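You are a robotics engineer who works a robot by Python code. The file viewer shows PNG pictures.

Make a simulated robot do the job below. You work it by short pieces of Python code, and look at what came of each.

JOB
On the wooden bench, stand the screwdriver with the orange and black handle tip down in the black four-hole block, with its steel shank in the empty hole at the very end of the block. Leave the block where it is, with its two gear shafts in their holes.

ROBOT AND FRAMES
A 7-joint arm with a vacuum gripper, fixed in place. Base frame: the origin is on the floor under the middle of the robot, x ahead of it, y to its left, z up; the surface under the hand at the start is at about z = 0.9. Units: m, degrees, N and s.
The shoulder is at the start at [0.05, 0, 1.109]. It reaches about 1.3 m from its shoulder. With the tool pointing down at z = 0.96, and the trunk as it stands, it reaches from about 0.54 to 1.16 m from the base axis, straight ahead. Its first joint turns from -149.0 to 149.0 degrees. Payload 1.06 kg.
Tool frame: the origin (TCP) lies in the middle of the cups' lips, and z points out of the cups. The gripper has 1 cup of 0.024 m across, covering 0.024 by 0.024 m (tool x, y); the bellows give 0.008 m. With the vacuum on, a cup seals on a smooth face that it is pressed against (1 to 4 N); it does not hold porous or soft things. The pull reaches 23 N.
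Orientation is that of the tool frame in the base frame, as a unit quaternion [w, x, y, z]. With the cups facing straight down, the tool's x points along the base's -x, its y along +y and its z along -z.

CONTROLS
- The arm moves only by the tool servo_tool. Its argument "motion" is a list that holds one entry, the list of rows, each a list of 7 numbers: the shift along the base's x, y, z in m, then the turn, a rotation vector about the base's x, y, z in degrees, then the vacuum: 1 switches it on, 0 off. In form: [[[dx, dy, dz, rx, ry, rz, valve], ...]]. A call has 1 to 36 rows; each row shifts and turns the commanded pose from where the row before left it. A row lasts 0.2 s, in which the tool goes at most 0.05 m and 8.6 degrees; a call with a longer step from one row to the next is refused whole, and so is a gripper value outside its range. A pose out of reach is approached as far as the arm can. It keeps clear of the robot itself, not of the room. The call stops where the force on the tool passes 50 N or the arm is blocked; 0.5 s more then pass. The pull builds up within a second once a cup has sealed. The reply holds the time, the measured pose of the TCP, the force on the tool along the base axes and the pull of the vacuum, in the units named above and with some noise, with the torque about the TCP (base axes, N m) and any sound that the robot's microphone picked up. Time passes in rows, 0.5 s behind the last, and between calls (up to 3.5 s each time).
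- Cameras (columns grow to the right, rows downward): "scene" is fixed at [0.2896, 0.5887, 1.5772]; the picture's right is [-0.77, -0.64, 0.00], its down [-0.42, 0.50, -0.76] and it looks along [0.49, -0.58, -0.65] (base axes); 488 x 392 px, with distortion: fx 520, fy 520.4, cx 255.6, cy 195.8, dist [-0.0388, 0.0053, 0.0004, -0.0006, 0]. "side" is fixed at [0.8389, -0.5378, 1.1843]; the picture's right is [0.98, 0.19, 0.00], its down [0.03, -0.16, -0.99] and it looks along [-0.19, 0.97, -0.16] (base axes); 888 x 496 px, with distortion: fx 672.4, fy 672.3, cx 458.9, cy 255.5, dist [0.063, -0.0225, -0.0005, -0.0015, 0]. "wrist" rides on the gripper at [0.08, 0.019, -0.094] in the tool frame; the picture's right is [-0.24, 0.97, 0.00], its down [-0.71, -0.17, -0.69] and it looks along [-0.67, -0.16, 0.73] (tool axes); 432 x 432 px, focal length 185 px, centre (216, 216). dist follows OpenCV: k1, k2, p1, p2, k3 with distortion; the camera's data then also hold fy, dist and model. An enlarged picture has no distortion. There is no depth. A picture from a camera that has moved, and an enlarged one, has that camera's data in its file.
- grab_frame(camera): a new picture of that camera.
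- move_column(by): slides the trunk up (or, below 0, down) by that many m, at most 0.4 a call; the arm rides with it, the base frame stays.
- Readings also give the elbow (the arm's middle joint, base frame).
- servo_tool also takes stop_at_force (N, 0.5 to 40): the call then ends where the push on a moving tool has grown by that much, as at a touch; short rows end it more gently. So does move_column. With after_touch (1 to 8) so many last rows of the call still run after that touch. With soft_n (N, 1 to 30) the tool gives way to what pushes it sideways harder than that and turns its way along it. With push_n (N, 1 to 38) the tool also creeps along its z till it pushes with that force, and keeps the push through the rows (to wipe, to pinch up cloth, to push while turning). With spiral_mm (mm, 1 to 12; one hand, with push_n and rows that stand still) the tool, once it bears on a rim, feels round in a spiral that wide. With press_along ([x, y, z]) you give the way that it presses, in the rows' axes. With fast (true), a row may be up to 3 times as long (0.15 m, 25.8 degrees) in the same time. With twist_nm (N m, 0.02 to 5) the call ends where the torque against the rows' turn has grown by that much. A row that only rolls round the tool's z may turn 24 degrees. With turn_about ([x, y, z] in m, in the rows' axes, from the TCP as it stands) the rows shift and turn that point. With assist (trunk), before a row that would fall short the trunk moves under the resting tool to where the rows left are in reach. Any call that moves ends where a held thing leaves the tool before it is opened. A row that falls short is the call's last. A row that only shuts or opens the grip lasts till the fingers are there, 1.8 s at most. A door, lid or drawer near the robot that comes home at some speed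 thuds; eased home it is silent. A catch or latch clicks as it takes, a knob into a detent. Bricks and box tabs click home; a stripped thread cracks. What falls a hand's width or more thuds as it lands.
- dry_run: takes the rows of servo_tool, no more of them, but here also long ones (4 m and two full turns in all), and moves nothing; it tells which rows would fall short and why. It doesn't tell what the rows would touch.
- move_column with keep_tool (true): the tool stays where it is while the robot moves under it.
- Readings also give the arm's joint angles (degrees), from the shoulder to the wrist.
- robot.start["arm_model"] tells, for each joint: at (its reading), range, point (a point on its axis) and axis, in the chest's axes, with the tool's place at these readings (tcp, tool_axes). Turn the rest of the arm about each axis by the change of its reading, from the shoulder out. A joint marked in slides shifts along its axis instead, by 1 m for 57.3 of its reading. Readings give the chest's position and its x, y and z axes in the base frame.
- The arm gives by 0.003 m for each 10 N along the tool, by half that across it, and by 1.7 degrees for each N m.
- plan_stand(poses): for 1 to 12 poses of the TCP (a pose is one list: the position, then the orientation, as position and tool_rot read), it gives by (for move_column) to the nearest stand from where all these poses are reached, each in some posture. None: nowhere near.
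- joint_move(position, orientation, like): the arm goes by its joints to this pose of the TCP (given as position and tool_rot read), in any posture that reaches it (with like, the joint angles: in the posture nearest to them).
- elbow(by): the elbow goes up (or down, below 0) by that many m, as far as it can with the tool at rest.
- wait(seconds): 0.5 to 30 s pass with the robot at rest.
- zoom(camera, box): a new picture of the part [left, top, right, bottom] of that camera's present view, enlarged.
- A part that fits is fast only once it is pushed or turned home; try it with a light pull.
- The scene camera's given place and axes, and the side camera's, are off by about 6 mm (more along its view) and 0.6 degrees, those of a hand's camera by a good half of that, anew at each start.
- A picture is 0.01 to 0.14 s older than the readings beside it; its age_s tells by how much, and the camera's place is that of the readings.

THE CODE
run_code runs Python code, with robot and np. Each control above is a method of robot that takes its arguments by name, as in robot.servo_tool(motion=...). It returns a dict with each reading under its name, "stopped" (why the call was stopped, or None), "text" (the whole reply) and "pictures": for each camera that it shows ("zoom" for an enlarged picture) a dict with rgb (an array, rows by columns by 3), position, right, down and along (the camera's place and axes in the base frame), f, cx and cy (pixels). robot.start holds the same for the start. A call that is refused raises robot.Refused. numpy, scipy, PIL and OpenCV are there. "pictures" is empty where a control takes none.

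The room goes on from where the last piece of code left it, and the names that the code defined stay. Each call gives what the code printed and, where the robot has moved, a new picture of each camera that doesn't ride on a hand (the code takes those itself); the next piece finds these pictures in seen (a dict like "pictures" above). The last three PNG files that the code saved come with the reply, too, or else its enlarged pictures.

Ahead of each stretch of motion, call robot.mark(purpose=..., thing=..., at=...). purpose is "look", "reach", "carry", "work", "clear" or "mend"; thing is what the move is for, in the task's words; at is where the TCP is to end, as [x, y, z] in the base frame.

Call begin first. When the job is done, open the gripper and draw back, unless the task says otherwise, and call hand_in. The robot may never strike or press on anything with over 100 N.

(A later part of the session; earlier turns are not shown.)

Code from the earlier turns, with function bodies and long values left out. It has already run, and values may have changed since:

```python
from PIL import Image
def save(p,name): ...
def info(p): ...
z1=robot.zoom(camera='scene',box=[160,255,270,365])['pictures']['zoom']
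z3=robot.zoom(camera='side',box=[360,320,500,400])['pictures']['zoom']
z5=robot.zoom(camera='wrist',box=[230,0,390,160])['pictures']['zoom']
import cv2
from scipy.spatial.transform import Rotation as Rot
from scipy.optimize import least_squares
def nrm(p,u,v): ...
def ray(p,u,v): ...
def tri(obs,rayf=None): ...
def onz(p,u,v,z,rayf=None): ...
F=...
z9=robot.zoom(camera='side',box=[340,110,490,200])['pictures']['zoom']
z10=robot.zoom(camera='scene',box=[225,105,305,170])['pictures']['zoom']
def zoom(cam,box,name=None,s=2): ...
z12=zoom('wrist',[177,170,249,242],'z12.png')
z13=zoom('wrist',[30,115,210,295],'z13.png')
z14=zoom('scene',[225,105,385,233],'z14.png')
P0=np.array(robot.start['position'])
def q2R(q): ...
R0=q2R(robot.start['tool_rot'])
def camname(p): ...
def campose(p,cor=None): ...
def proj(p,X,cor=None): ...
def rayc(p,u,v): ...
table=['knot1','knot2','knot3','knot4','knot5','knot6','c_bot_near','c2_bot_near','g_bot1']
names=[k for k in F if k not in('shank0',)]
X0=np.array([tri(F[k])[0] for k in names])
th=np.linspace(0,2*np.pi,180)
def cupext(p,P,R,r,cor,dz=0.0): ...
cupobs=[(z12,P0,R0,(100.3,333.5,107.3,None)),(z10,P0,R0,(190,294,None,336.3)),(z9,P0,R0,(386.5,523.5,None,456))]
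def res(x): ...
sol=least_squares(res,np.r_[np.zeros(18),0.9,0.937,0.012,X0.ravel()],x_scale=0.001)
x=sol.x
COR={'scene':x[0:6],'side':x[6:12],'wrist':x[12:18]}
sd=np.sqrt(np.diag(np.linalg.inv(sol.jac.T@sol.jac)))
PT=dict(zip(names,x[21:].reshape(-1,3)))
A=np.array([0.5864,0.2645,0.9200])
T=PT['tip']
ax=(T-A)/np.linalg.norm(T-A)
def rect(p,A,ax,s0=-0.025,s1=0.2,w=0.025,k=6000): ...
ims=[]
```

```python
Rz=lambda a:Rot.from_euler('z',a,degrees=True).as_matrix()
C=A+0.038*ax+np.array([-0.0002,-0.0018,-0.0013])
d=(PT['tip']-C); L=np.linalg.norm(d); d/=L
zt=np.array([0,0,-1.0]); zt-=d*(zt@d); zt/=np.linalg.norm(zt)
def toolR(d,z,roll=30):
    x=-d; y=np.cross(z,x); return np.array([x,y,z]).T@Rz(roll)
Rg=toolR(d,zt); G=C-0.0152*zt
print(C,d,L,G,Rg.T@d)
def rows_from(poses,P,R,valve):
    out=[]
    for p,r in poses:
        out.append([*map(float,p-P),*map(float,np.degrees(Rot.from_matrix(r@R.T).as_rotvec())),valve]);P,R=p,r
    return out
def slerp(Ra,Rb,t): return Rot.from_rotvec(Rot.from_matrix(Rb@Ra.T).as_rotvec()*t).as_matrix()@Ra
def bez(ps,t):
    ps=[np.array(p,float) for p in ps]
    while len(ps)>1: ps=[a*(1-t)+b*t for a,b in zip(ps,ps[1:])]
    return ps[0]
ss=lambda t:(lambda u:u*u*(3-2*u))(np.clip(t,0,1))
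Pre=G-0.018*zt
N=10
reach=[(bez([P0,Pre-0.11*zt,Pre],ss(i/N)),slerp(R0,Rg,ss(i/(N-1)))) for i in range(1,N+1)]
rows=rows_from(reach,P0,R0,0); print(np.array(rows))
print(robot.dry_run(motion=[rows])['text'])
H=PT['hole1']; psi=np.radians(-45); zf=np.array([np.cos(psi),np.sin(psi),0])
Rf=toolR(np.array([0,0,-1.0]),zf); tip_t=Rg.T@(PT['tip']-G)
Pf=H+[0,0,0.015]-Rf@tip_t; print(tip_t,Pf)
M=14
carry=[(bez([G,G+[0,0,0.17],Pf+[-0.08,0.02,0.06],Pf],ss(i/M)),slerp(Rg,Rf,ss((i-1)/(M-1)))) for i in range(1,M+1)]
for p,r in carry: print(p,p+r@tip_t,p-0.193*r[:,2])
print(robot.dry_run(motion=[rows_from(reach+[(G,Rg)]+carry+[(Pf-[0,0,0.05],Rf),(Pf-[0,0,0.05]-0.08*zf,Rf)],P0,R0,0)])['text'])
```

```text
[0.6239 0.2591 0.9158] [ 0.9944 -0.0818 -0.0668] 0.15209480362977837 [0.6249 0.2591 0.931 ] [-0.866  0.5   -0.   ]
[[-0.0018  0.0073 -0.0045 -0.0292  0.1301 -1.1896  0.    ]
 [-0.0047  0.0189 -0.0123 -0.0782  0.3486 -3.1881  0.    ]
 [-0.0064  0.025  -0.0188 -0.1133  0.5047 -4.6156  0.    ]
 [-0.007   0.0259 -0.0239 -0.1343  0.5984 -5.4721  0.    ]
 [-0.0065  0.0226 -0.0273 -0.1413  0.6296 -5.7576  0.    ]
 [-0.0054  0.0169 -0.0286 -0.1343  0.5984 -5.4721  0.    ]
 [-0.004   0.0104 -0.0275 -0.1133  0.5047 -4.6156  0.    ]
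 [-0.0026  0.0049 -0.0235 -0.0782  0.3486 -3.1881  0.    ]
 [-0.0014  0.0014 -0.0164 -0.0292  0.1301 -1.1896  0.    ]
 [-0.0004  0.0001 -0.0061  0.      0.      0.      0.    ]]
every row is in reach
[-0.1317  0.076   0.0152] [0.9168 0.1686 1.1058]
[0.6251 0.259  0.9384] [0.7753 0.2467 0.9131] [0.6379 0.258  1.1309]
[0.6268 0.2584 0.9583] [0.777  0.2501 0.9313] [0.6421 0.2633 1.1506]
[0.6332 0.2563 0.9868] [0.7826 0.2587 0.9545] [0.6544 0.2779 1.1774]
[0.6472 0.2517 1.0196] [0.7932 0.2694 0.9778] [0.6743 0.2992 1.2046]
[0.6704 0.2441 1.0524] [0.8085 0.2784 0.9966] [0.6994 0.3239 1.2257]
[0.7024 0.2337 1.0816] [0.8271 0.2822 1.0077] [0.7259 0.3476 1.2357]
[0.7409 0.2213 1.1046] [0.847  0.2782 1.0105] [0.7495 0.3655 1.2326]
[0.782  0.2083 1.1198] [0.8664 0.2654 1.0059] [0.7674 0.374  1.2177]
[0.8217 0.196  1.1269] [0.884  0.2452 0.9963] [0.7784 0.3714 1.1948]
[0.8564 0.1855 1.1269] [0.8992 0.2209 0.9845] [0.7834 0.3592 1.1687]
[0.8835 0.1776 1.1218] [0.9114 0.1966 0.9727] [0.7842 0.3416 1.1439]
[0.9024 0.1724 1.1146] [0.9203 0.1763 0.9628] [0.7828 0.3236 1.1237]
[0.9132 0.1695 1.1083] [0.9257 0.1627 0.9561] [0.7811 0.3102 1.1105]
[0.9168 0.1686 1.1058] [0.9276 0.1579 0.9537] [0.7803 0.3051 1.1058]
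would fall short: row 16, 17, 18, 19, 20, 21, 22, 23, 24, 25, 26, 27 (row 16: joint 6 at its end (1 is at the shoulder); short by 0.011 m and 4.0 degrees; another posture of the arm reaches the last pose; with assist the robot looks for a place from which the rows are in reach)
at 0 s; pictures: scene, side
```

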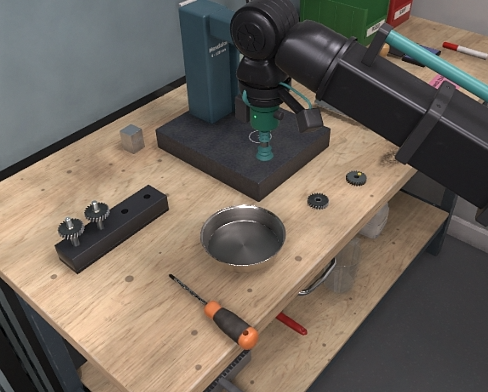

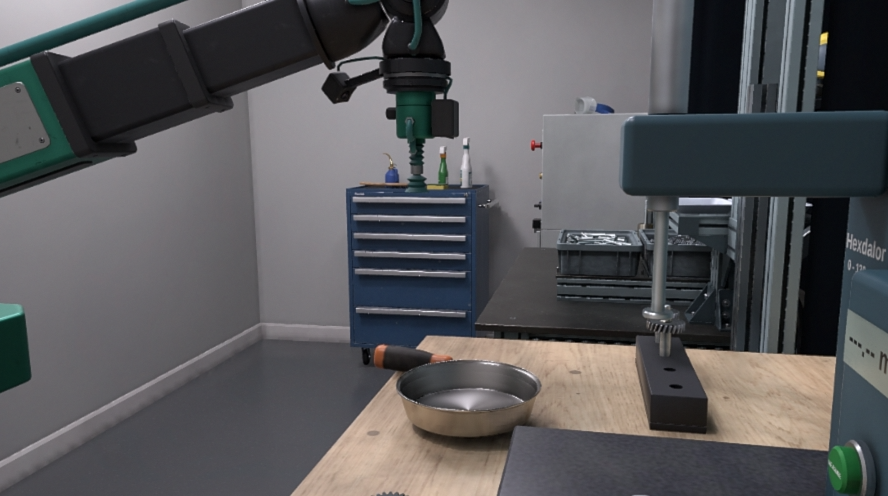

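```python
am=robot.start['arm_model']; CH=np.array(robot.start['chest position'])
def fk(q,ch=None):
    ch=CH if ch is None else ch
    T=np.eye(4)
    for i in range(7):
        a=np.array(am['axis'][i]);a/=np.linalg.norm(a);p=np.array(am['point'][i]);dq=q[i]-am['at'][i];S=np.eye(4)
        if am['slides'][i]: S[:3,3]=a*dq/57.3
        else:
            r=Rot.from_rotvec(a*np.radians(dq)).as_matrix();S[:3,:3]=r;S[:3,3]=p-r@p
        T=T@S
    return ch+T[:3,:3]@am['tcp']+T[:3,3],T[:3,:3]@np.array(am['tool_axes']).T
ex=lambda v:np.array([v[0],v[1],v[2],v[2],v[3],v[4],v[5]])
def ik(P,R,q0):
    def f(v):
        p,r=fk(ex(v));return np.r_[(p-P)*5,Rot.from_matrix(r@R.T).as_rotvec()]
    return ex(least_squares(f,np.delete(np.array(q0,float),3)).x)
qg=ik(G,Rg,[-24,90,5,5,0,-90,59]); qf=ik(Pf,Rf,[-22,90,9,9,-90,-67,-60]); print(qg,qf)
def make_carry(Pa,Ra,Pb,Rb,M=22,lead=1.5,up=0.15):
    qa=ik(Pa,Ra,qg); qb=ik(Pb,Rb,qf); out=[]
    for i in range(1,M+1):
        t=ss(i/M); u=trap((i-lead)/(M-lead))
        out.append((bez([Pa,Pa+[0,0,up],Pb+[-0.07,0.02,0.05],Pb],t),fk(qa+(qb-qa)*u)[1]))
    return out
def trap(t,a=0.2):
    t=float(np.clip(t,0,1)); v=1/(1-a)
    return v*t*t/(2*a) if t<a else (1-v*(1-t)**2/(2*a) if t>1-a else v*(t-a/2))
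carry=make_carry(G,Rg,Pf,Rf,M=26)
q=qg
for p,r in carry:
    q=ik(p,r,q); print(p,p+r@tip_t,q.round(0))
rr=np.array(rows_from(carry,G,Rg,1)); print(np.linalg.norm(rr[:,3:6],axis=1).max(),np.linalg.norm(rr[:,:3],axis=1).max())
print(robot.dry_run(motion=[rows_from([(G,Rg)]+carry+[(Pf-[0,0,0.05],Rf),(Pf-[0,0,0.05]-0.08*zf,Rf)],P0,R0,0)])['text'])
```

```text
[-23.7295  91.3079   4.635    4.635    1.8278 -94.6746  58.5283] [-22.7008  89.7719   8.9159   8.9159 -90.0955 -67.7005 -59.7464]
[0.6249 0.2591 0.9329] [0.7752 0.2467 0.9076] [-24.  91.   5.   5.   2. -95.  59.]
[0.6251 0.259  0.9385] [0.7754 0.247  0.9134] [-24.  92.   5.   5.   2. -95.  58.]
[0.6258 0.2588 0.9473] [0.7766 0.2496 0.924 ] [-24.  93.   5.   5.   1. -96.  57.]
[0.6275 0.2582 0.9588] [0.779  0.2549 0.9387] [-24.  94.   5.   5.  -1. -96.  55.]
[0.6308 0.2572 0.9724] [0.7828 0.2627 0.9567] [-25.  95.   5.   5.  -4. -97.  52.]
[0.6362 0.2555 0.9876] [0.7876 0.2733 0.9766] [-26.  96.   5.   5.  -8. -97.  48.]
[0.644  0.253  1.0038] [0.7931 0.2857 0.9963] [-27.  97.   5.   5. -13. -97.  42.]
[0.6546 0.2497 1.0205] [0.7996 0.2974 1.0141] [-27.  98.   5.   5. -17. -97.  36.]
[0.6679 0.2455 1.0371] [0.8074 0.3075 1.0291] [-28.  99.   5.   5. -22. -97.  29.]
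[0.684  0.2404 1.0531] [0.8165 0.3156 1.0409] [-28. 100.   6.   6. -27. -97.  22.]
[0.7025 0.2346 1.0681] [0.8268 0.3214 1.0491] [-28. 100.   6.   6. -32. -96.  15.]
[0.7229 0.2282 1.0816] [0.8382 0.3244 1.0534] [-28. 101.   6.   6. -36. -94.   8.]
[0.7446 0.2213 1.0934] [0.8503 0.3245 1.0539] [-28. 100.   7.   7. -41. -93.   1.]
[0.7671 0.2143 1.1032] [0.8627 0.3214 1.0507] [-27. 100.   7.   7. -45. -90.  -6.]
[0.7895 0.2073 1.1108] [0.8749 0.3153 1.0442] [-27. 100.   7.   7. -50. -88. -13.]
[0.8113 0.2006 1.1163] [0.8864 0.306  1.0349] [-26.  99.   8.   8. -54. -86. -19.]
[0.8318 0.1942 1.1197] [0.8967 0.2936 1.0234] [-26.  98.   8.   8. -59. -83. -26.]
[0.8505 0.1885 1.1211] [0.9057 0.2785 1.0106] [-25.  97.   8.   8. -63. -80. -31.]
[0.867  0.1835 1.1209] [0.9129 0.2609 0.9973] [-25.  96.   8.   8. -68. -78. -37.]
[0.881  0.1792 1.1193] [0.9182 0.241  0.9845] [-24.  95.   9.   9. -72. -75. -42.]
[0.8926 0.1757 1.1168] [0.9215 0.2193 0.9732] [-24.  93.   9.   9. -77. -73. -48.]
[0.9017 0.173  1.1138] [0.9237 0.1981 0.9646] [-24.  92.   9.   9. -82. -71. -52.]
[0.9085 0.171  1.1108] [0.9254 0.1808 0.9592] [-23.  91.   9.   9. -85. -69. -56.]
[0.9131 0.1697 1.1082] [0.9266 0.1681 0.9559] [-23.  90.   9.   9. -88. -68. -58.]
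[0.9159 0.1689 1.1064] [0.9273 0.1604 0.9542] [-23.  90.   9.   9. -90. -68. -59.]
[0.9168 0.1686 1.1058] [0.9276 0.1579 0.9537] [-23.  90.   9.   9. -90. -68. -60.]
8.855069453710154 0.02566361640529265
every row is in reach
at 0 s; pictures: scene, side
```

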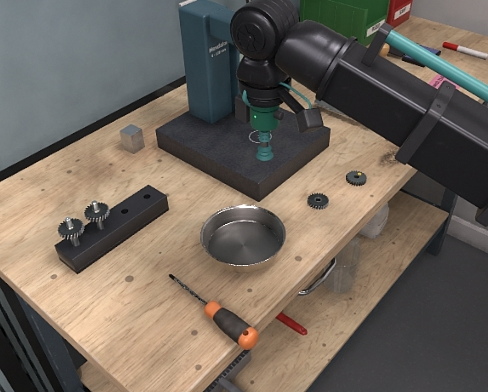

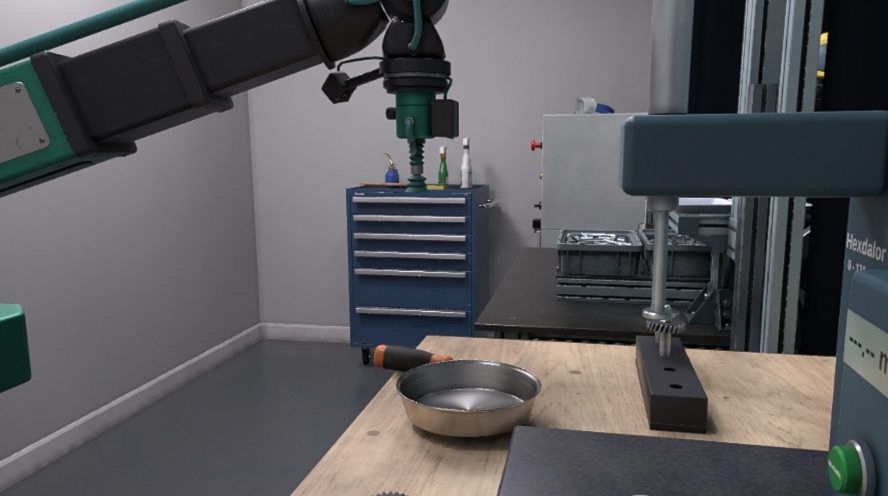

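```python
robot.mark(purpose='reach',thing='screwdriver with the orange and black handle',at=[float(v) for v in G])
r1=robot.servo_tool(motion=[rows]); print(r1['text'])
P1=np.array(r1['position']);R1=q2R(r1['tool_rot'])
w1=robot.grab_frame(camera='wrist')['pictures']['wrist']
Image.fromarray(w1['rgb']).resize((864,864),Image.LANCZOS).save('w1.png')
s1=zoom('side',[340,300,490,384],'s1.png',1)
c1=zoom('scene',[160,255,280,355],'c1.png')
print(cupext(s1,P1,R1,0.0124,COR),cupext(c1,P1,R1,0.0124,COR))
for k in('hang','tip','knot1','knot2','knot3','hole1'): print(k,proj(w1,PT[k])*2)
```

```text
clock: 2.4
position: [0.627, 0.2588, 0.9496]
tool_rot: [-0.034, 0.299, 0.954, -0.008]
ft_force: [-0.4, -0.8, -0.1]
torque: [-0.02, -0.01, -0.04]
pull: 0.0
joint angles: [-23.7, 92.9, 4.7, 4.7, 1.7, -96.4, 58.5]
elbow: [0.5516, 0.2174, 1.1366]
joints allow a turn about the tool's z of: [110.0, -230.0]
trunk travel left (down, up): [-0.604, 0.106]
chest position: [0.0003, -0.0002, 1.1089]
chest axes: [[1.0, 0.0, 0.0], [0.0, 1.0, -0.0001], [0.0, 0.0001, 1.0]]
(np.float64(386.54478076955394), np.float64(503.9518593302498), np.float64(190.8716452680527), np.float64(226.04883298274723)) (np.float64(242.80799594081392), np.float64(307.6710144762485), np.float64(185.5733960787231), np.float64(236.77629054369314))
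hang [347.9068 292.3116]
tip [606.6872 515.4799]
knot1 [568.1724 328.4035]
knot2 [373.9919 460.6546]
knot3 [722.6783 511.7365]
hole1 [623.455  677.6741]
at 2 s; pictures: scene, side, w1.png, s1.png, c1.png
```

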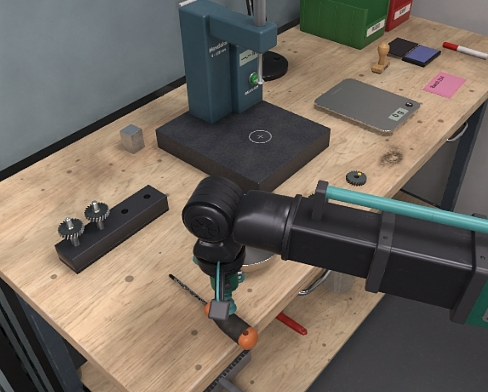

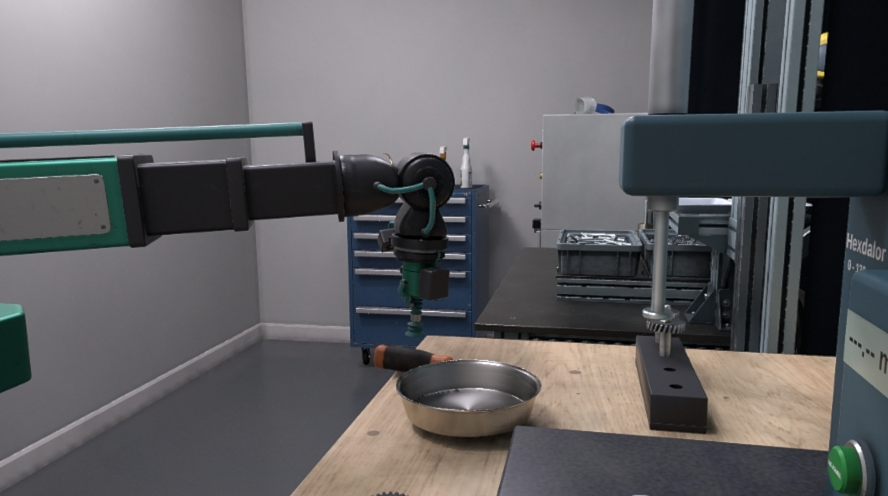

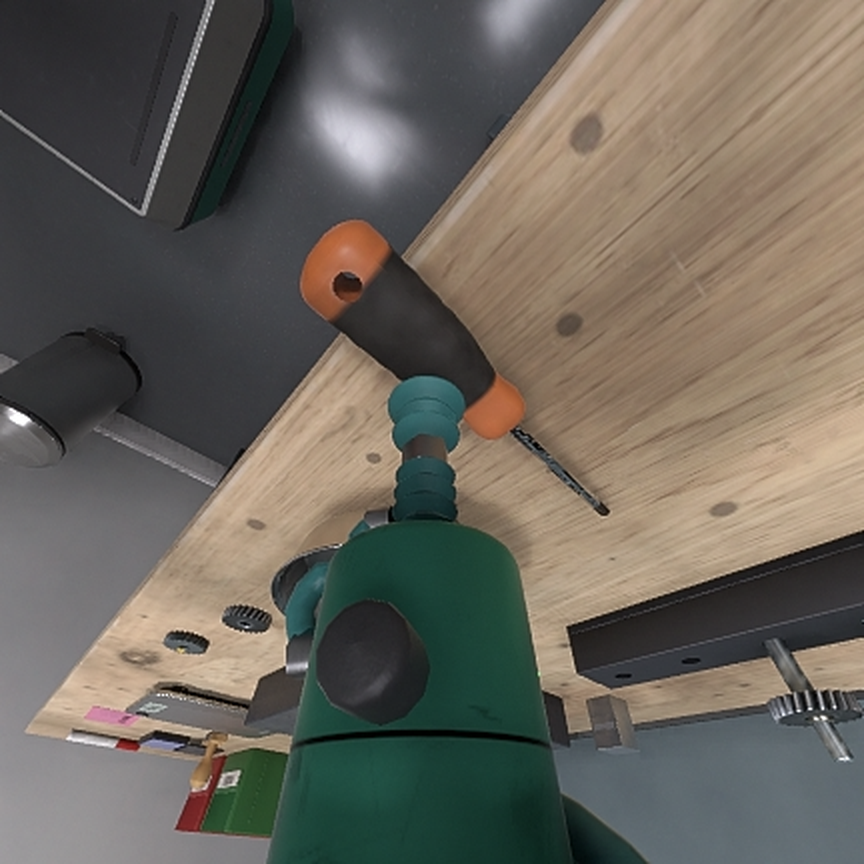

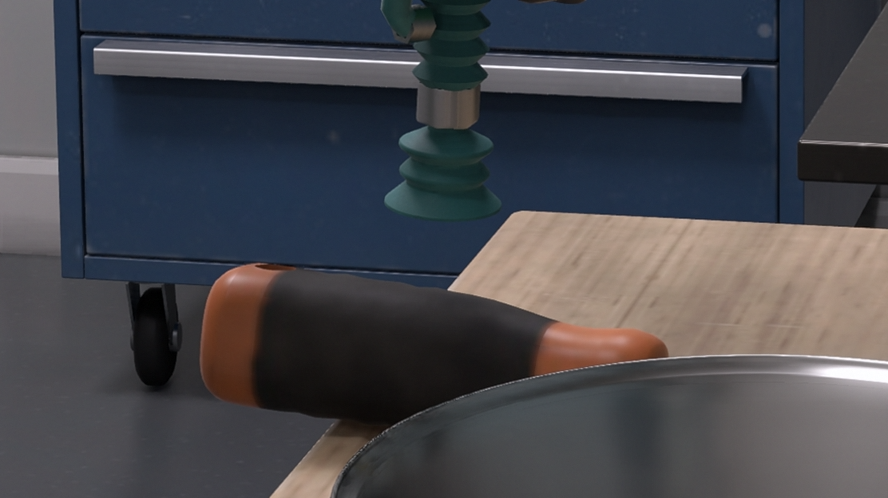

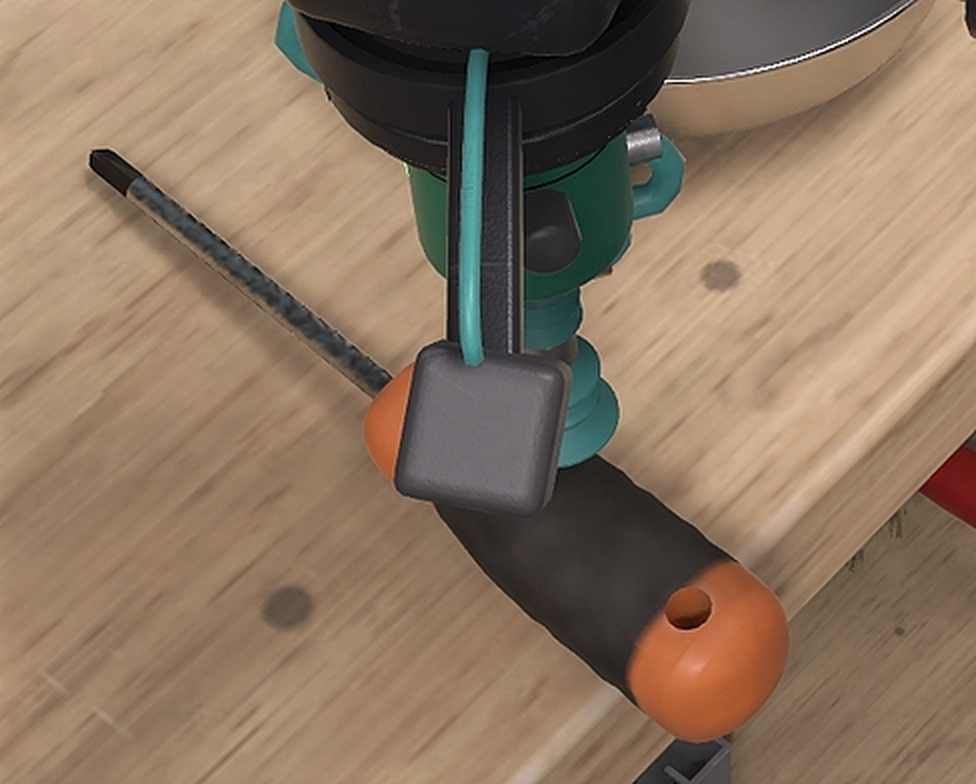

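```python
w1a=zoom('wrist',[140,100,320,280],'w1a.png')
w1b=zoom('wrist',[270,235,390,355],'w1b.png')
for k in('hang','tip','knot1','knot2'): print(k,proj(w1a,PT[k])*2)
for k in('hole1','hole2','tip','knot3','knot4'): print(k,proj(w1b,PT[k])*2)
print(w1['position'],w1a['position'],w1b['position'],w1['along'],w1a['along'],w1b['along'],Pre)
```

```text
hang [163.0308 221.6383]
tip [783.936  757.0976]
knot1 [691.5257 308.2355]
knot2 [225.618  625.5526]
hole1 [300.2519 747.3882]
hole2 [542.5792 693.5635]
tip [239.9041 163.6464]
knot3 [657.3596 150.1738]
knot4 [258.6111 327.2142]
[0.5785 0.3202 1.0471] [0.5785 0.3202 1.0471] [0.5785 0.3202 1.0471] [ 0.4048 -0.5095 -0.7593] [ 0.4048 -0.5095 -0.7593] [ 0.4048 -0.5095 -0.7593] [0.6261 0.259  0.949 ]
at 2 s; pictures: w1a.png, w1b.png
```

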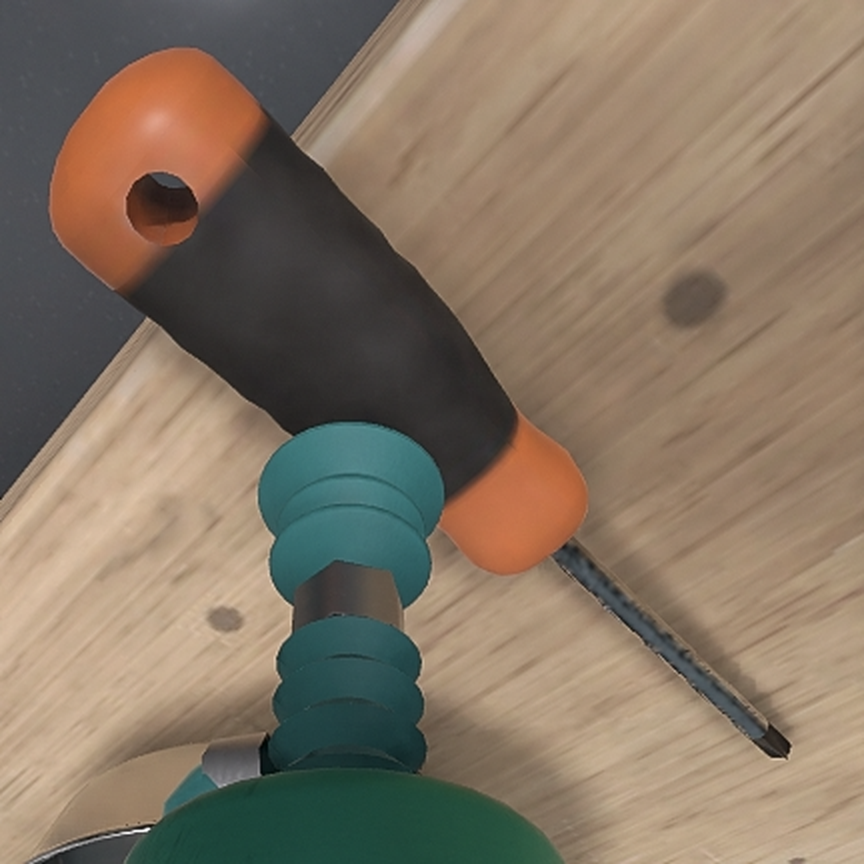

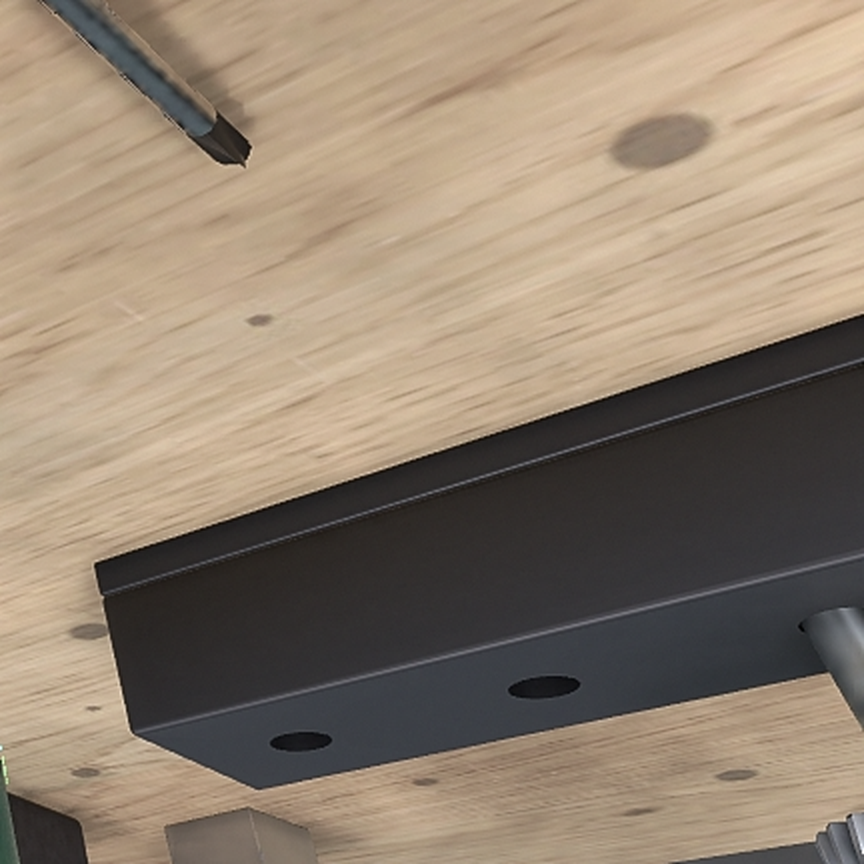

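```python
for k,p,u,v in[('hang',w1a,162.5,209),('knot1',w1a,694,299),('knot2',w1a,225.5,619),('knot3',w1b,662,141.5),('knot4',w1b,260,320),('hole1',w1b,301,741.5),('hole2',w1b,544.5,687),('c_bot_near',w1b,94,563),('c_top_near',w1b,132,733),('c_top_far',w1b,259,790),('tip',w1b,244,164)]:
    F[k].append((p,u/2,v/2))
cupobs+=[(s1,P1,R1,(384.5,501.5,None,220)),(c1,P1,R1,(None,309.7,None,233.5))]
def BA():
    global x,COR,PT
    sol=least_squares(res,x,x_scale=0.001); x=sol.x; COR={'scene':x[0:6],'side':x[6:12],'wrist':x[12:18]}
    sd=np.sqrt(np.diag(np.linalg.inv(sol.jac.T@sol.jac)))
    print(sol.cost,len(sol.fun)-len(x),x[18:21],sd[18:21])
    for k in COR: print(k,COR[k][:3]*1000,np.degrees(COR[k][3:]))
    PT=dict(zip(names,x[21:].reshape(-1,3)))
    for k,s in zip(names,sd[21:].reshape(-1,3)):
        if k in('hole1','hole2','tip','hang','knot1','knot2'): print(k,PT[k],s*1000,[ (proj(p,PT[k])-[u,v]).round(1).tolist() for p,u,v in F[k]])
    for p,P,R,e in cupobs: print(np.array(cupext(p,P,R,x[20],COR)),e)
old=PT['hang'].copy(); BA()
C2=C+PT['hang']-old; d2=PT['tip']-C2; d2/=np.linalg.norm(d2); print(C2,d2)
ims=[]
for p in(z1,z5,z3,w1a):
    im,n=rect(p,C2,d2,-0.06,0.165); print(n)
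    im=im.copy(); im[150,::4]=(0,255,0); im[150-96,::8]=(255,255,0); im[150+96,::8]=(255,255,0); im[::4,360]=(0,255,255)
    ims.append(im)
Image.fromarray(np.vstack(ims)).save('rect.png')
```

```text
13.437501373412061 86 [0.8994 0.9368 0.0124] [0.0006 0.0007 0.0001]
scene [  0.7302   1.0647 -11.3356] [ 0.1318 -0.3804  0.3094]
side [-3.5513  0.8784  1.8442] [-0.1445  0.2151  0.362 ]
wrist [0.5746 2.909  5.9353] [-0.0964  0.2584 -0.0614]
hole1 [0.9291 0.1584 0.9371] [0.5533 0.6904 0.653 ] [[0.1, 0.1], [-0.1, 0.3], [-0.3, 0.3], [0.4, 0.0]]
hole2 [0.9291 0.2123 0.9372] [0.5297 0.6472 0.6622] [[-0.0, -0.0], [0.0, 0.1], [-0.0, -0.2], [0.0, -0.0]]
tip [0.7753 0.2476 0.9056] [1.3379 0.7304 1.3548] [[-0.1, -2.0], [0.6, -0.4], [-0.1, -1.1]]
knot1 [0.6627 0.3005 0.8994] [0.3144 0.3252 0.5798] [[0.3, 0.4], [0.3, 0.3], [-0.0, 0.3]]
knot2 [0.6509 0.1825 0.8995] [0.3657 0.4281 0.5705] [[0.3, 0.4], [-0.4, -0.1], [0.6, 0.2]]
hang [0.5869 0.2658 0.9315] [0.3343 0.4791 0.511 ] [[0.1, 0.1], [-1.3, -0.1], [1.5, 0.6]]
[ 99.3839 332.8351 106.52   287.2122] (100.3, 333.5, 107.3, None)
[190.0241 293.5533 274.0591 335.5799] (190, 294, None, 336.3)
[386.5053 522.925  446.0031 455.1361] (386.5, 523.5, None, 456)
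[385.7664 502.7637 185.963  220.9574] (384.5, 501.5, None, 220)
[243.7643 308.3214 182.0804 232.9989] (None, 309.7, None, 233.5)
[0.6235 0.2599 0.9145] [ 0.9951 -0.0805 -0.0577]
[ 0.0482  0.9026 -0.4278]
[0.0957 0.9318 0.3502]
[0.0817 0.3379 0.9376]
[ 0.0525  0.9229 -0.3814]
at 2 s; pictures: rect.png
```

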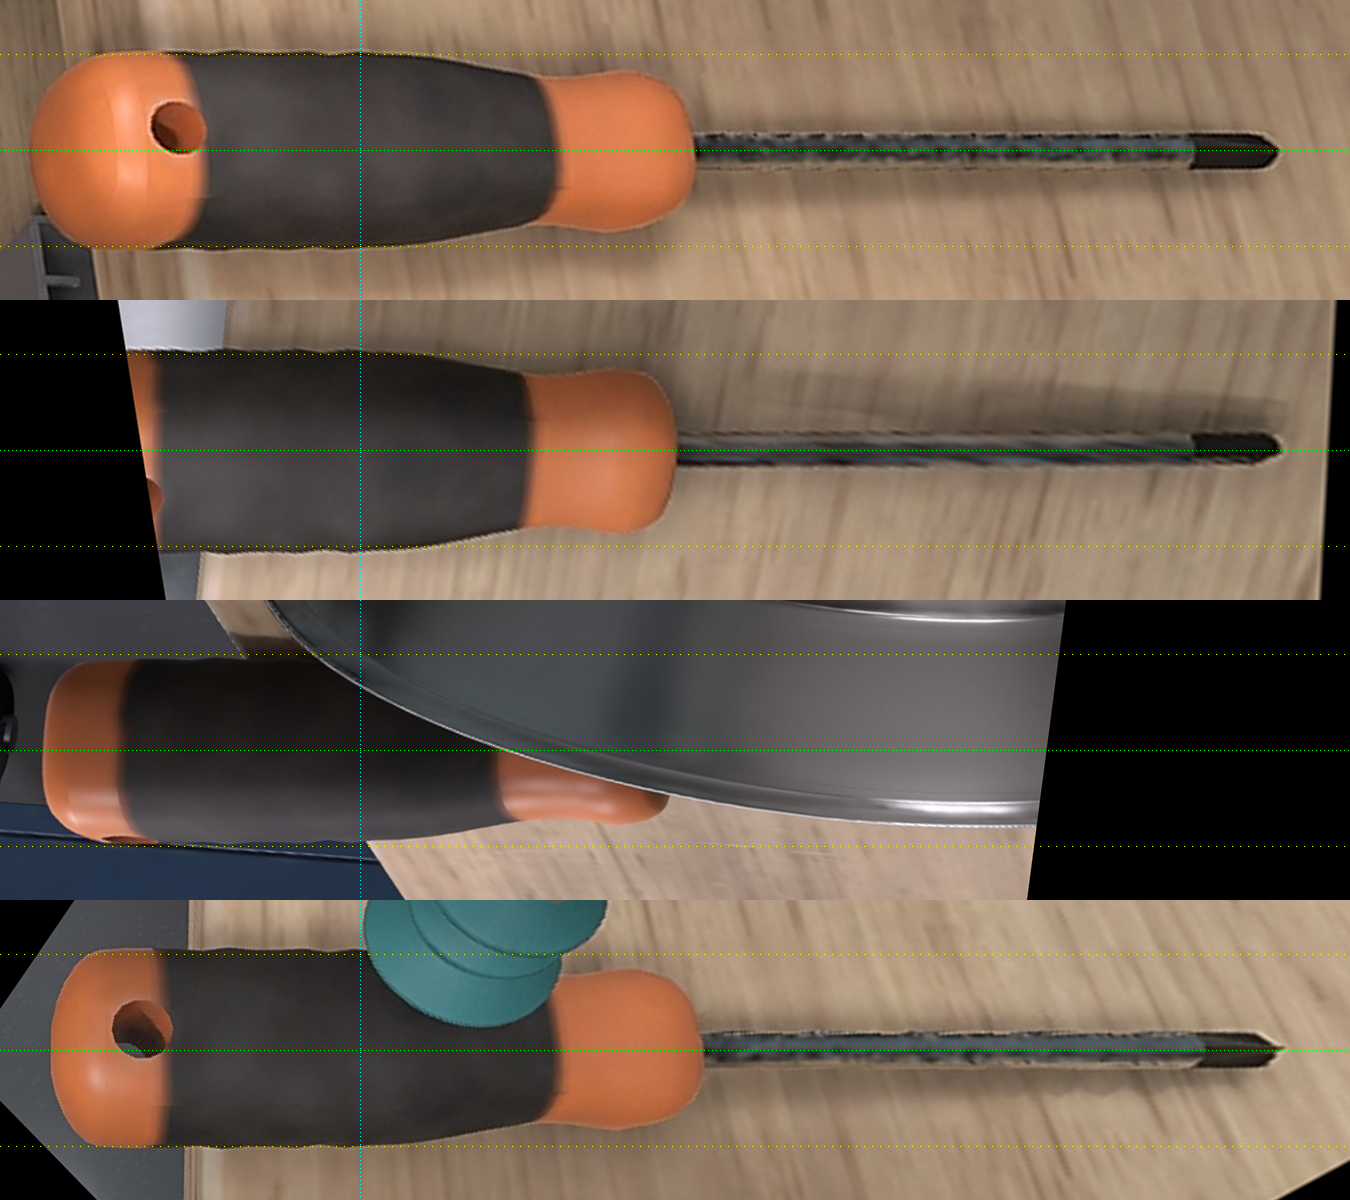

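```python
G2=C2-0.002*d2-0.0152*zt; print(G2)
robot.mark(purpose='reach',thing='screwdriver with the orange and black handle',at=[float(v) for v in G2])
off=Pre-(G2-0.019*zt)
poses=[(G2-h*zt+off*k,Rg) for h,k in[(0.0145,0.55),(0.010,0.15),(0.006,0),(0.003,0),(0.001,0),(-0.0005,0),(-0.002,0),(-0.0035,0),(-0.005,0),(-0.0065,0),(-0.008,0)]]
r2=robot.servo_tool(motion=[rows_from(poses,Pre,Rg,1)],stop_at_force=3.0); print(r2['text'])
s2=zoom('side',[340,300,490,384],'s2.png',1)
g=robot.zoom(camera='wrist',box=[140,100,320,280]); print(g['text']); w2=g['pictures']['zoom']; Image.fromarray(w2['rgb']).resize((864,864),Image.LANCZOS).save('w2.png')
```

```text
[0.6225 0.26   0.9297]
clock: 4.6
position: [0.6226, 0.2605, 0.9297]
tool_rot: [-0.034, 0.298, 0.954, -0.008]
ft_force: [0.2, -0.5, 1.0]
torque: [0.01, 0.04, 0.01]
pull: 22.8
joint angles: [-23.9, 91.1, 4.6, 4.6, 1.7, -94.7, 58.7]
elbow: [0.5463, 0.2225, 1.1176]
joints allow a turn about the tool's z of: [110.0, -230.0]
trunk travel left (down, up): [-0.604, 0.106]
chest position: [0.0002, -0.0003, 1.1088]
chest axes: [[1.0, 0.0, 0.0001], [0.0, 1.0, 0.0], [-0.0001, 0.0, 1.0]]
stopped in row 9: the force on the tool changed by as much as was asked; the commanded pose now lies on the row's line, as far along as the tool got
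2.40 times; it has an f, cx and cy of its own
at 5 s; pictures: scene, side, s2.png, w2.png
```

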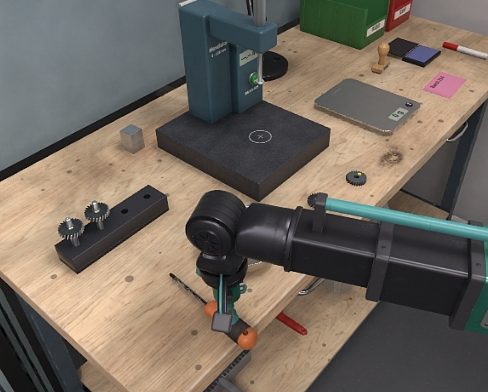

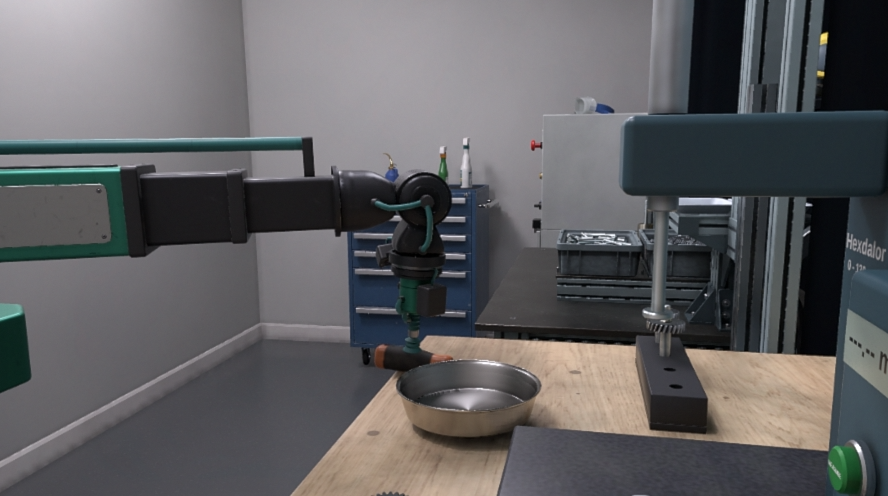

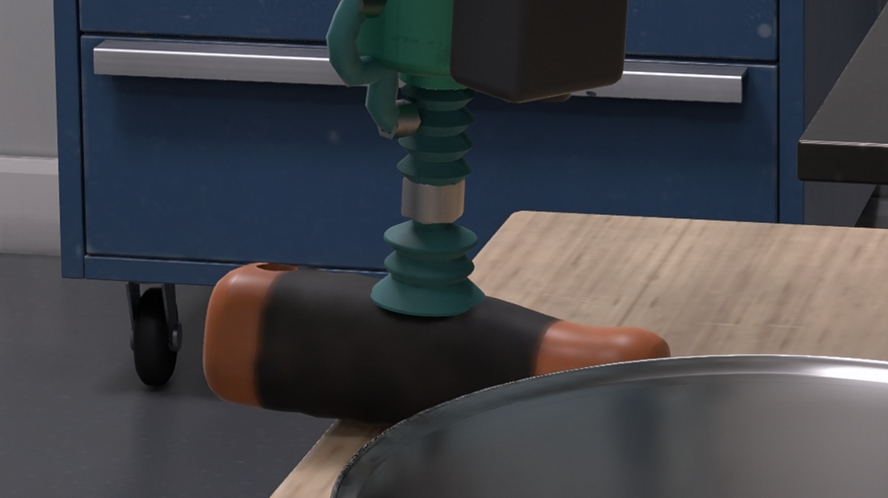

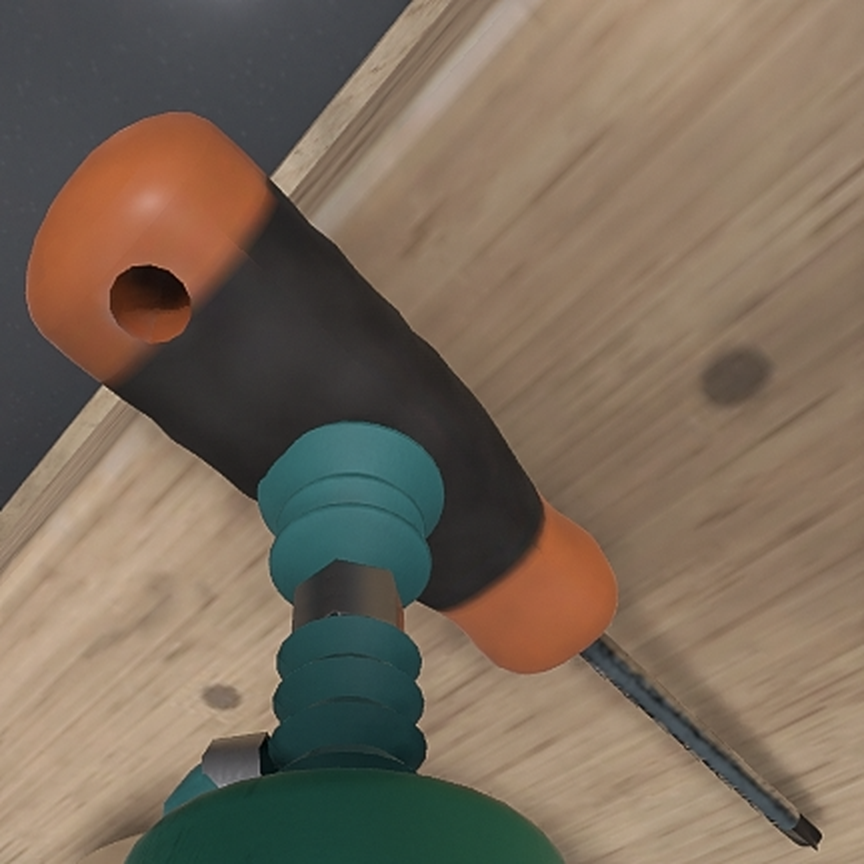

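```python
P2=np.array(r2['position']); R2=q2R(r2['tool_rot'])
tipnow=onz(w2,819/2,847/2,0.9050,rayc); tip_t=R2.T@(tipnow-P2); print(tipnow,tip_t)
H=PT['hole1'].copy()
dt=tip_t-np.array([0,0,0.0152]); dt/=np.linalg.norm(dt)
Rf=toolR(np.array([0,0,-1.0]),zf)
def align(a,b):
    c=np.cross(a,b);return Rot.from_rotvec(c/np.linalg.norm(c)*np.arctan2(np.linalg.norm(c),a@b)).as_matrix()
Rf=align(Rf@dt,np.array([0,0,-1.0]))@Rf
Pf=H+[0,0,0.018]-Rf@tip_t
M=29;qa=ik(P2,Rg,qg); qb=ik(Pf,Rf,qf); carry=[]
for i in range(1,M+1):
    t=trap(i/M,0.17); u=trap((i-2)/(M-3),0.15)
    carry.append((bez([P2,P2+[0,0,0.12],Pf+[-0.22,0.03,0.0],Pf+[-0.07,0.0,0.035],Pf],t),fk(qa+(qb-qa)*u)[1]))
q=qa
for p,r in carry:
    q=ik(p,r,q); tp=p+r@tip_t; print(p,tp,round(np.hypot(tp[0]-0.929,tp[1]-0.266)-0.02,3),q.round(0))
crow=rows_from(carry,P2,Rg,1);rr=np.array(crow); print(np.linalg.norm(rr[:,3:6],axis=1).max(),np.linalg.norm(rr[:,:3],axis=1).max())
print(robot.dry_run(motion=[crow])['text'])
```

```text
[0.7798 0.246  0.905 ] [-0.1387  0.0782  0.0136]
[0.6226 0.2605 0.9317] [0.7799 0.2459 0.9075] 0.13 [-24.  91.   5.   5.   2. -95.  59.]
[0.6227 0.2604 0.9377] [0.78   0.2458 0.9135] 0.13 [-24.  92.   5.   5.   2. -95.  59.]
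[0.6233 0.26   0.9474] [0.7809 0.2471 0.9243] 0.129 [-24.  93.   5.   5.   1. -96.  58.]
[0.6247 0.2589 0.9606] [0.783  0.2512 0.9405] 0.127 [-24.  94.   5.   5.  -0. -97.  56.]
[0.6276 0.2568 0.9767] [0.7867 0.2578 0.9612] 0.123 [-25.  95.   5.   5.  -3. -97.  53.]
[0.6323 0.2537 0.9933] [0.7912 0.2673 0.9831] 0.118 [-26.  97.   5.   5.  -7. -98.  49.]
[0.6385 0.2498 1.0089] [0.7958 0.2778 1.0029] 0.114 [-26.  98.   5.   5. -11. -98.  43.]
[0.6461 0.2453 1.0235] [0.8002 0.2876 1.0196] 0.111 [-27.  99.   5.   5. -15. -98.  38.]
[0.6552 0.2403 1.0372] [0.8047 0.2966 1.0331] 0.108 [-27. 100.   5.   5. -20. -98.  32.]
[0.6655 0.2349 1.0499] [0.8092 0.3045 1.0434] 0.106 [-28. 100.   5.   5. -24. -97.  26.]
[0.6771 0.2293 1.0616] [0.814  0.311  1.0506] 0.104 [-28. 101.   5.   5. -28. -97.  20.]
[0.6898 0.2235 1.0724] [0.8189 0.316  1.0546] 0.101 [-28. 101.   5.   5. -32. -96.  14.]
[0.7036 0.2176 1.0823] [0.8242 0.319  1.0558] 0.097 [-28. 101.   6.   6. -36. -94.   8.]
[0.7183 0.2118 1.0912] [0.8299 0.32   1.0542] 0.093 [-28. 101.   6.   6. -40. -93.   1.]
[0.7338 0.2061 1.0992] [0.8361 0.3188 1.0502] 0.087 [-28. 101.   6.   6. -45. -91.  -5.]
[0.75   0.2006 1.1062] [0.8427 0.3151 1.0441] 0.079 [-27. 100.   6.   6. -49. -89. -11.]
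[0.7667 0.1954 1.1122] [0.8498 0.3089 1.0363] 0.07 [-27. 100.   7.   7. -52. -87. -16.]
[0.7839 0.1905 1.1172] [0.8574 0.3002 1.0272] 0.059 [-27.  99.   7.   7. -56. -85. -22.]
[0.8012 0.186  1.1212] [0.8655 0.289  1.0173] 0.048 [-26.  98.   7.   7. -60. -83. -28.]
[0.8185 0.182  1.1241] [0.8739 0.2755 1.0069] 0.036 [-26.  97.   7.   7. -64. -81. -33.]
[0.8357 0.1785 1.126 ] [0.8825 0.2597 0.9966] 0.027 [-25.  96.   8.   8. -68. -78. -38.]
[0.8525 0.1754 1.1267] [0.8913 0.2421 0.9866] 0.025 [-25.  95.   8.   8. -73. -76. -43.]
[0.8688 0.173  1.1262] [0.8999 0.2228 0.9775] 0.032 [-24.  94.   8.   8. -77. -74. -48.]
[0.8843 0.1711 1.1245] [0.9083 0.2023 0.9696] 0.047 [-24.  93.   8.   8. -81. -72. -52.]
[0.8975 0.1699 1.1218] [0.9155 0.1833 0.9635] 0.064 [-23.  92.   9.   9. -85. -70. -56.]
[0.9071 0.1694 1.1189] [0.921  0.1694 0.9597] 0.077 [-23.  91.   9.   9. -88. -69. -59.]
[0.9135 0.1692 1.1164] [0.9251 0.1611 0.9572] 0.085 [-23.  91.   9.   9. -90. -68. -60.]
[0.9172 0.1691 1.1148] [0.928  0.1584 0.9557] 0.088 [-23.  90.   9.   9. -90. -68. -61.]
[0.9184 0.1691 1.1142] [0.9291 0.1584 0.9551] 0.088 [-23.  90.   9.   9. -91. -68. -61.]
7.945097858997061 0.018530934473234537
every row is in reach
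at 5 s; pictures: scene, side
```

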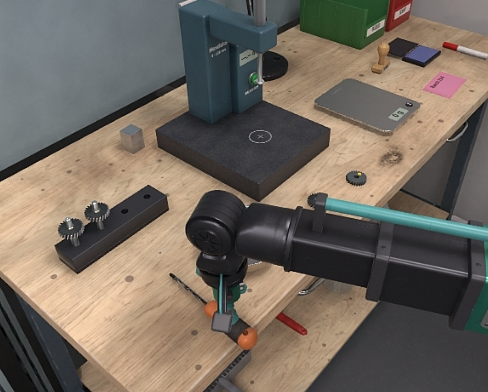

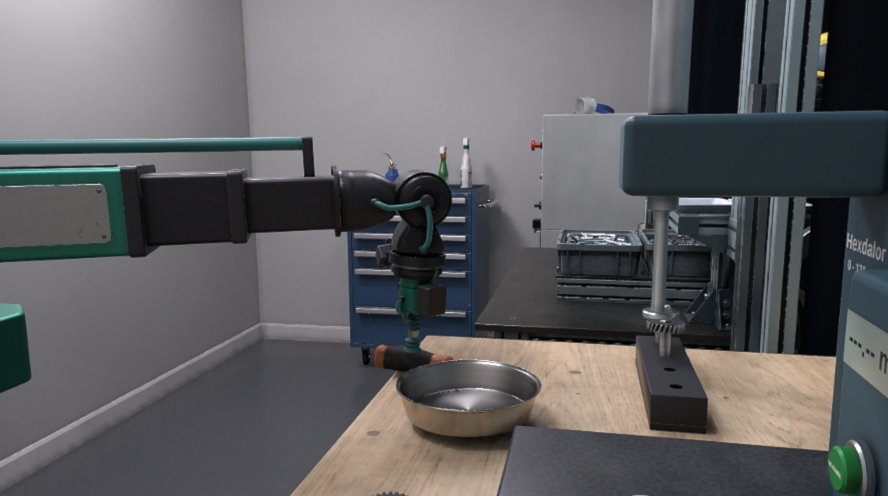

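```python
o,dr=rayc(w2,819/2,847/2); Cc=P2+0.0152*R2[:,2]; b=(o-Cc)@dr; tt=-b+np.sqrt(b*b-((o-Cc)@(o-Cc)-0.155**2)); tipnow=o+tt*dr
tip_t=R2.T@(tipnow-P2); dt=tip_t-np.array([0,0,0.0152]); dt/=np.linalg.norm(dt); print(tipnow,tip_t)
Rf=toolR(np.array([0,0,-1.0]),zf); Rf=align(Rf@dt,np.array([0,0,-1.0]))@Rf
Pf=H+[0,0,0.02]-Rf@tip_t
M=28;qb=ik(Pf,Rf,qf); carry=[]
for i in range(1,M+1):
    t=trap(i/M,0.17); u=trap((i-2)/(M-3),0.15)
    carry.append((bez([P2,P2+[0,0,0.12],Pf+[-0.23,0.02,0.0],Pf+[-0.085,-0.01,0.04],Pf],t),fk(qa+(qb-qa)*u)[1]))
clr=min(np.hypot(*((p+r@tip_t)[:2]-[0.929,0.266]))-0.02 for p,r in carry)
crow=rows_from(carry,P2,Rg,1);rr=np.array(crow); mx=np.linalg.norm(rr[:,3:6],axis=1).max(); print(clr,mx)
assert clr>0.025 and mx<8.55 and 'every row' in robot.dry_run(motion=[crow])['text']
robot.mark(purpose='carry',thing='screwdriver with the orange and black handle',at=[float(v) for v in Pf])
r3=robot.servo_tool(motion=[crow]); print(r3['text'],Pf)
P3=np.array(r3['position']);R3=q2R(r3['tool_rot'])
s3=zoom('side',[500,200,860,420],'s3.png',1)
w3=robot.grab_frame(camera='wrist')['pictures']['wrist']
Image.fromarray(w3['rgb']).resize((864,864),Image.LANCZOS).save('w3.png')
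uv=proj(w3,H+[0,0,0.015]); print(uv)
w3a=zoom('wrist',[int(uv[0])-36,int(uv[1])-36,int(uv[0])+36,int(uv[1])+36],'w3a.png')
```

```text
[0.7758 0.2474 0.9074] [-0.1345  0.077   0.0115]
0.03573550528502667 8.252952537651858
clock: 10.7
position: [0.9178, 0.169, 1.1112]
tool_rot: [0.096, 0.554, -0.427, 0.708]
ft_force: [-0.7, 0.3, -1.3]
torque: [-0.02, 0.02, 0.0]
pull: 22.8
joint angles: [-22.7, 89.8, 9.0, 9.0, -91.5, -67.9, -59.3]
elbow: [0.69, 0.2705, 1.1064]
joints allow a turn about the tool's z of: [230.0, -110.0]
trunk travel left (down, up): [-0.604, 0.106]
chest position: [0.0003, -0.0001, 1.1089]
chest axes: [[1.0, 0.0, 0.0], [0.0, 1.0, -0.0002], [0.0, 0.0002, 1.0]] [0.9184 0.1691 1.1117]
[312.3678 277.5649]
at 11 s; pictures: scene, side, s3.png, w3.png, w3a.png
```

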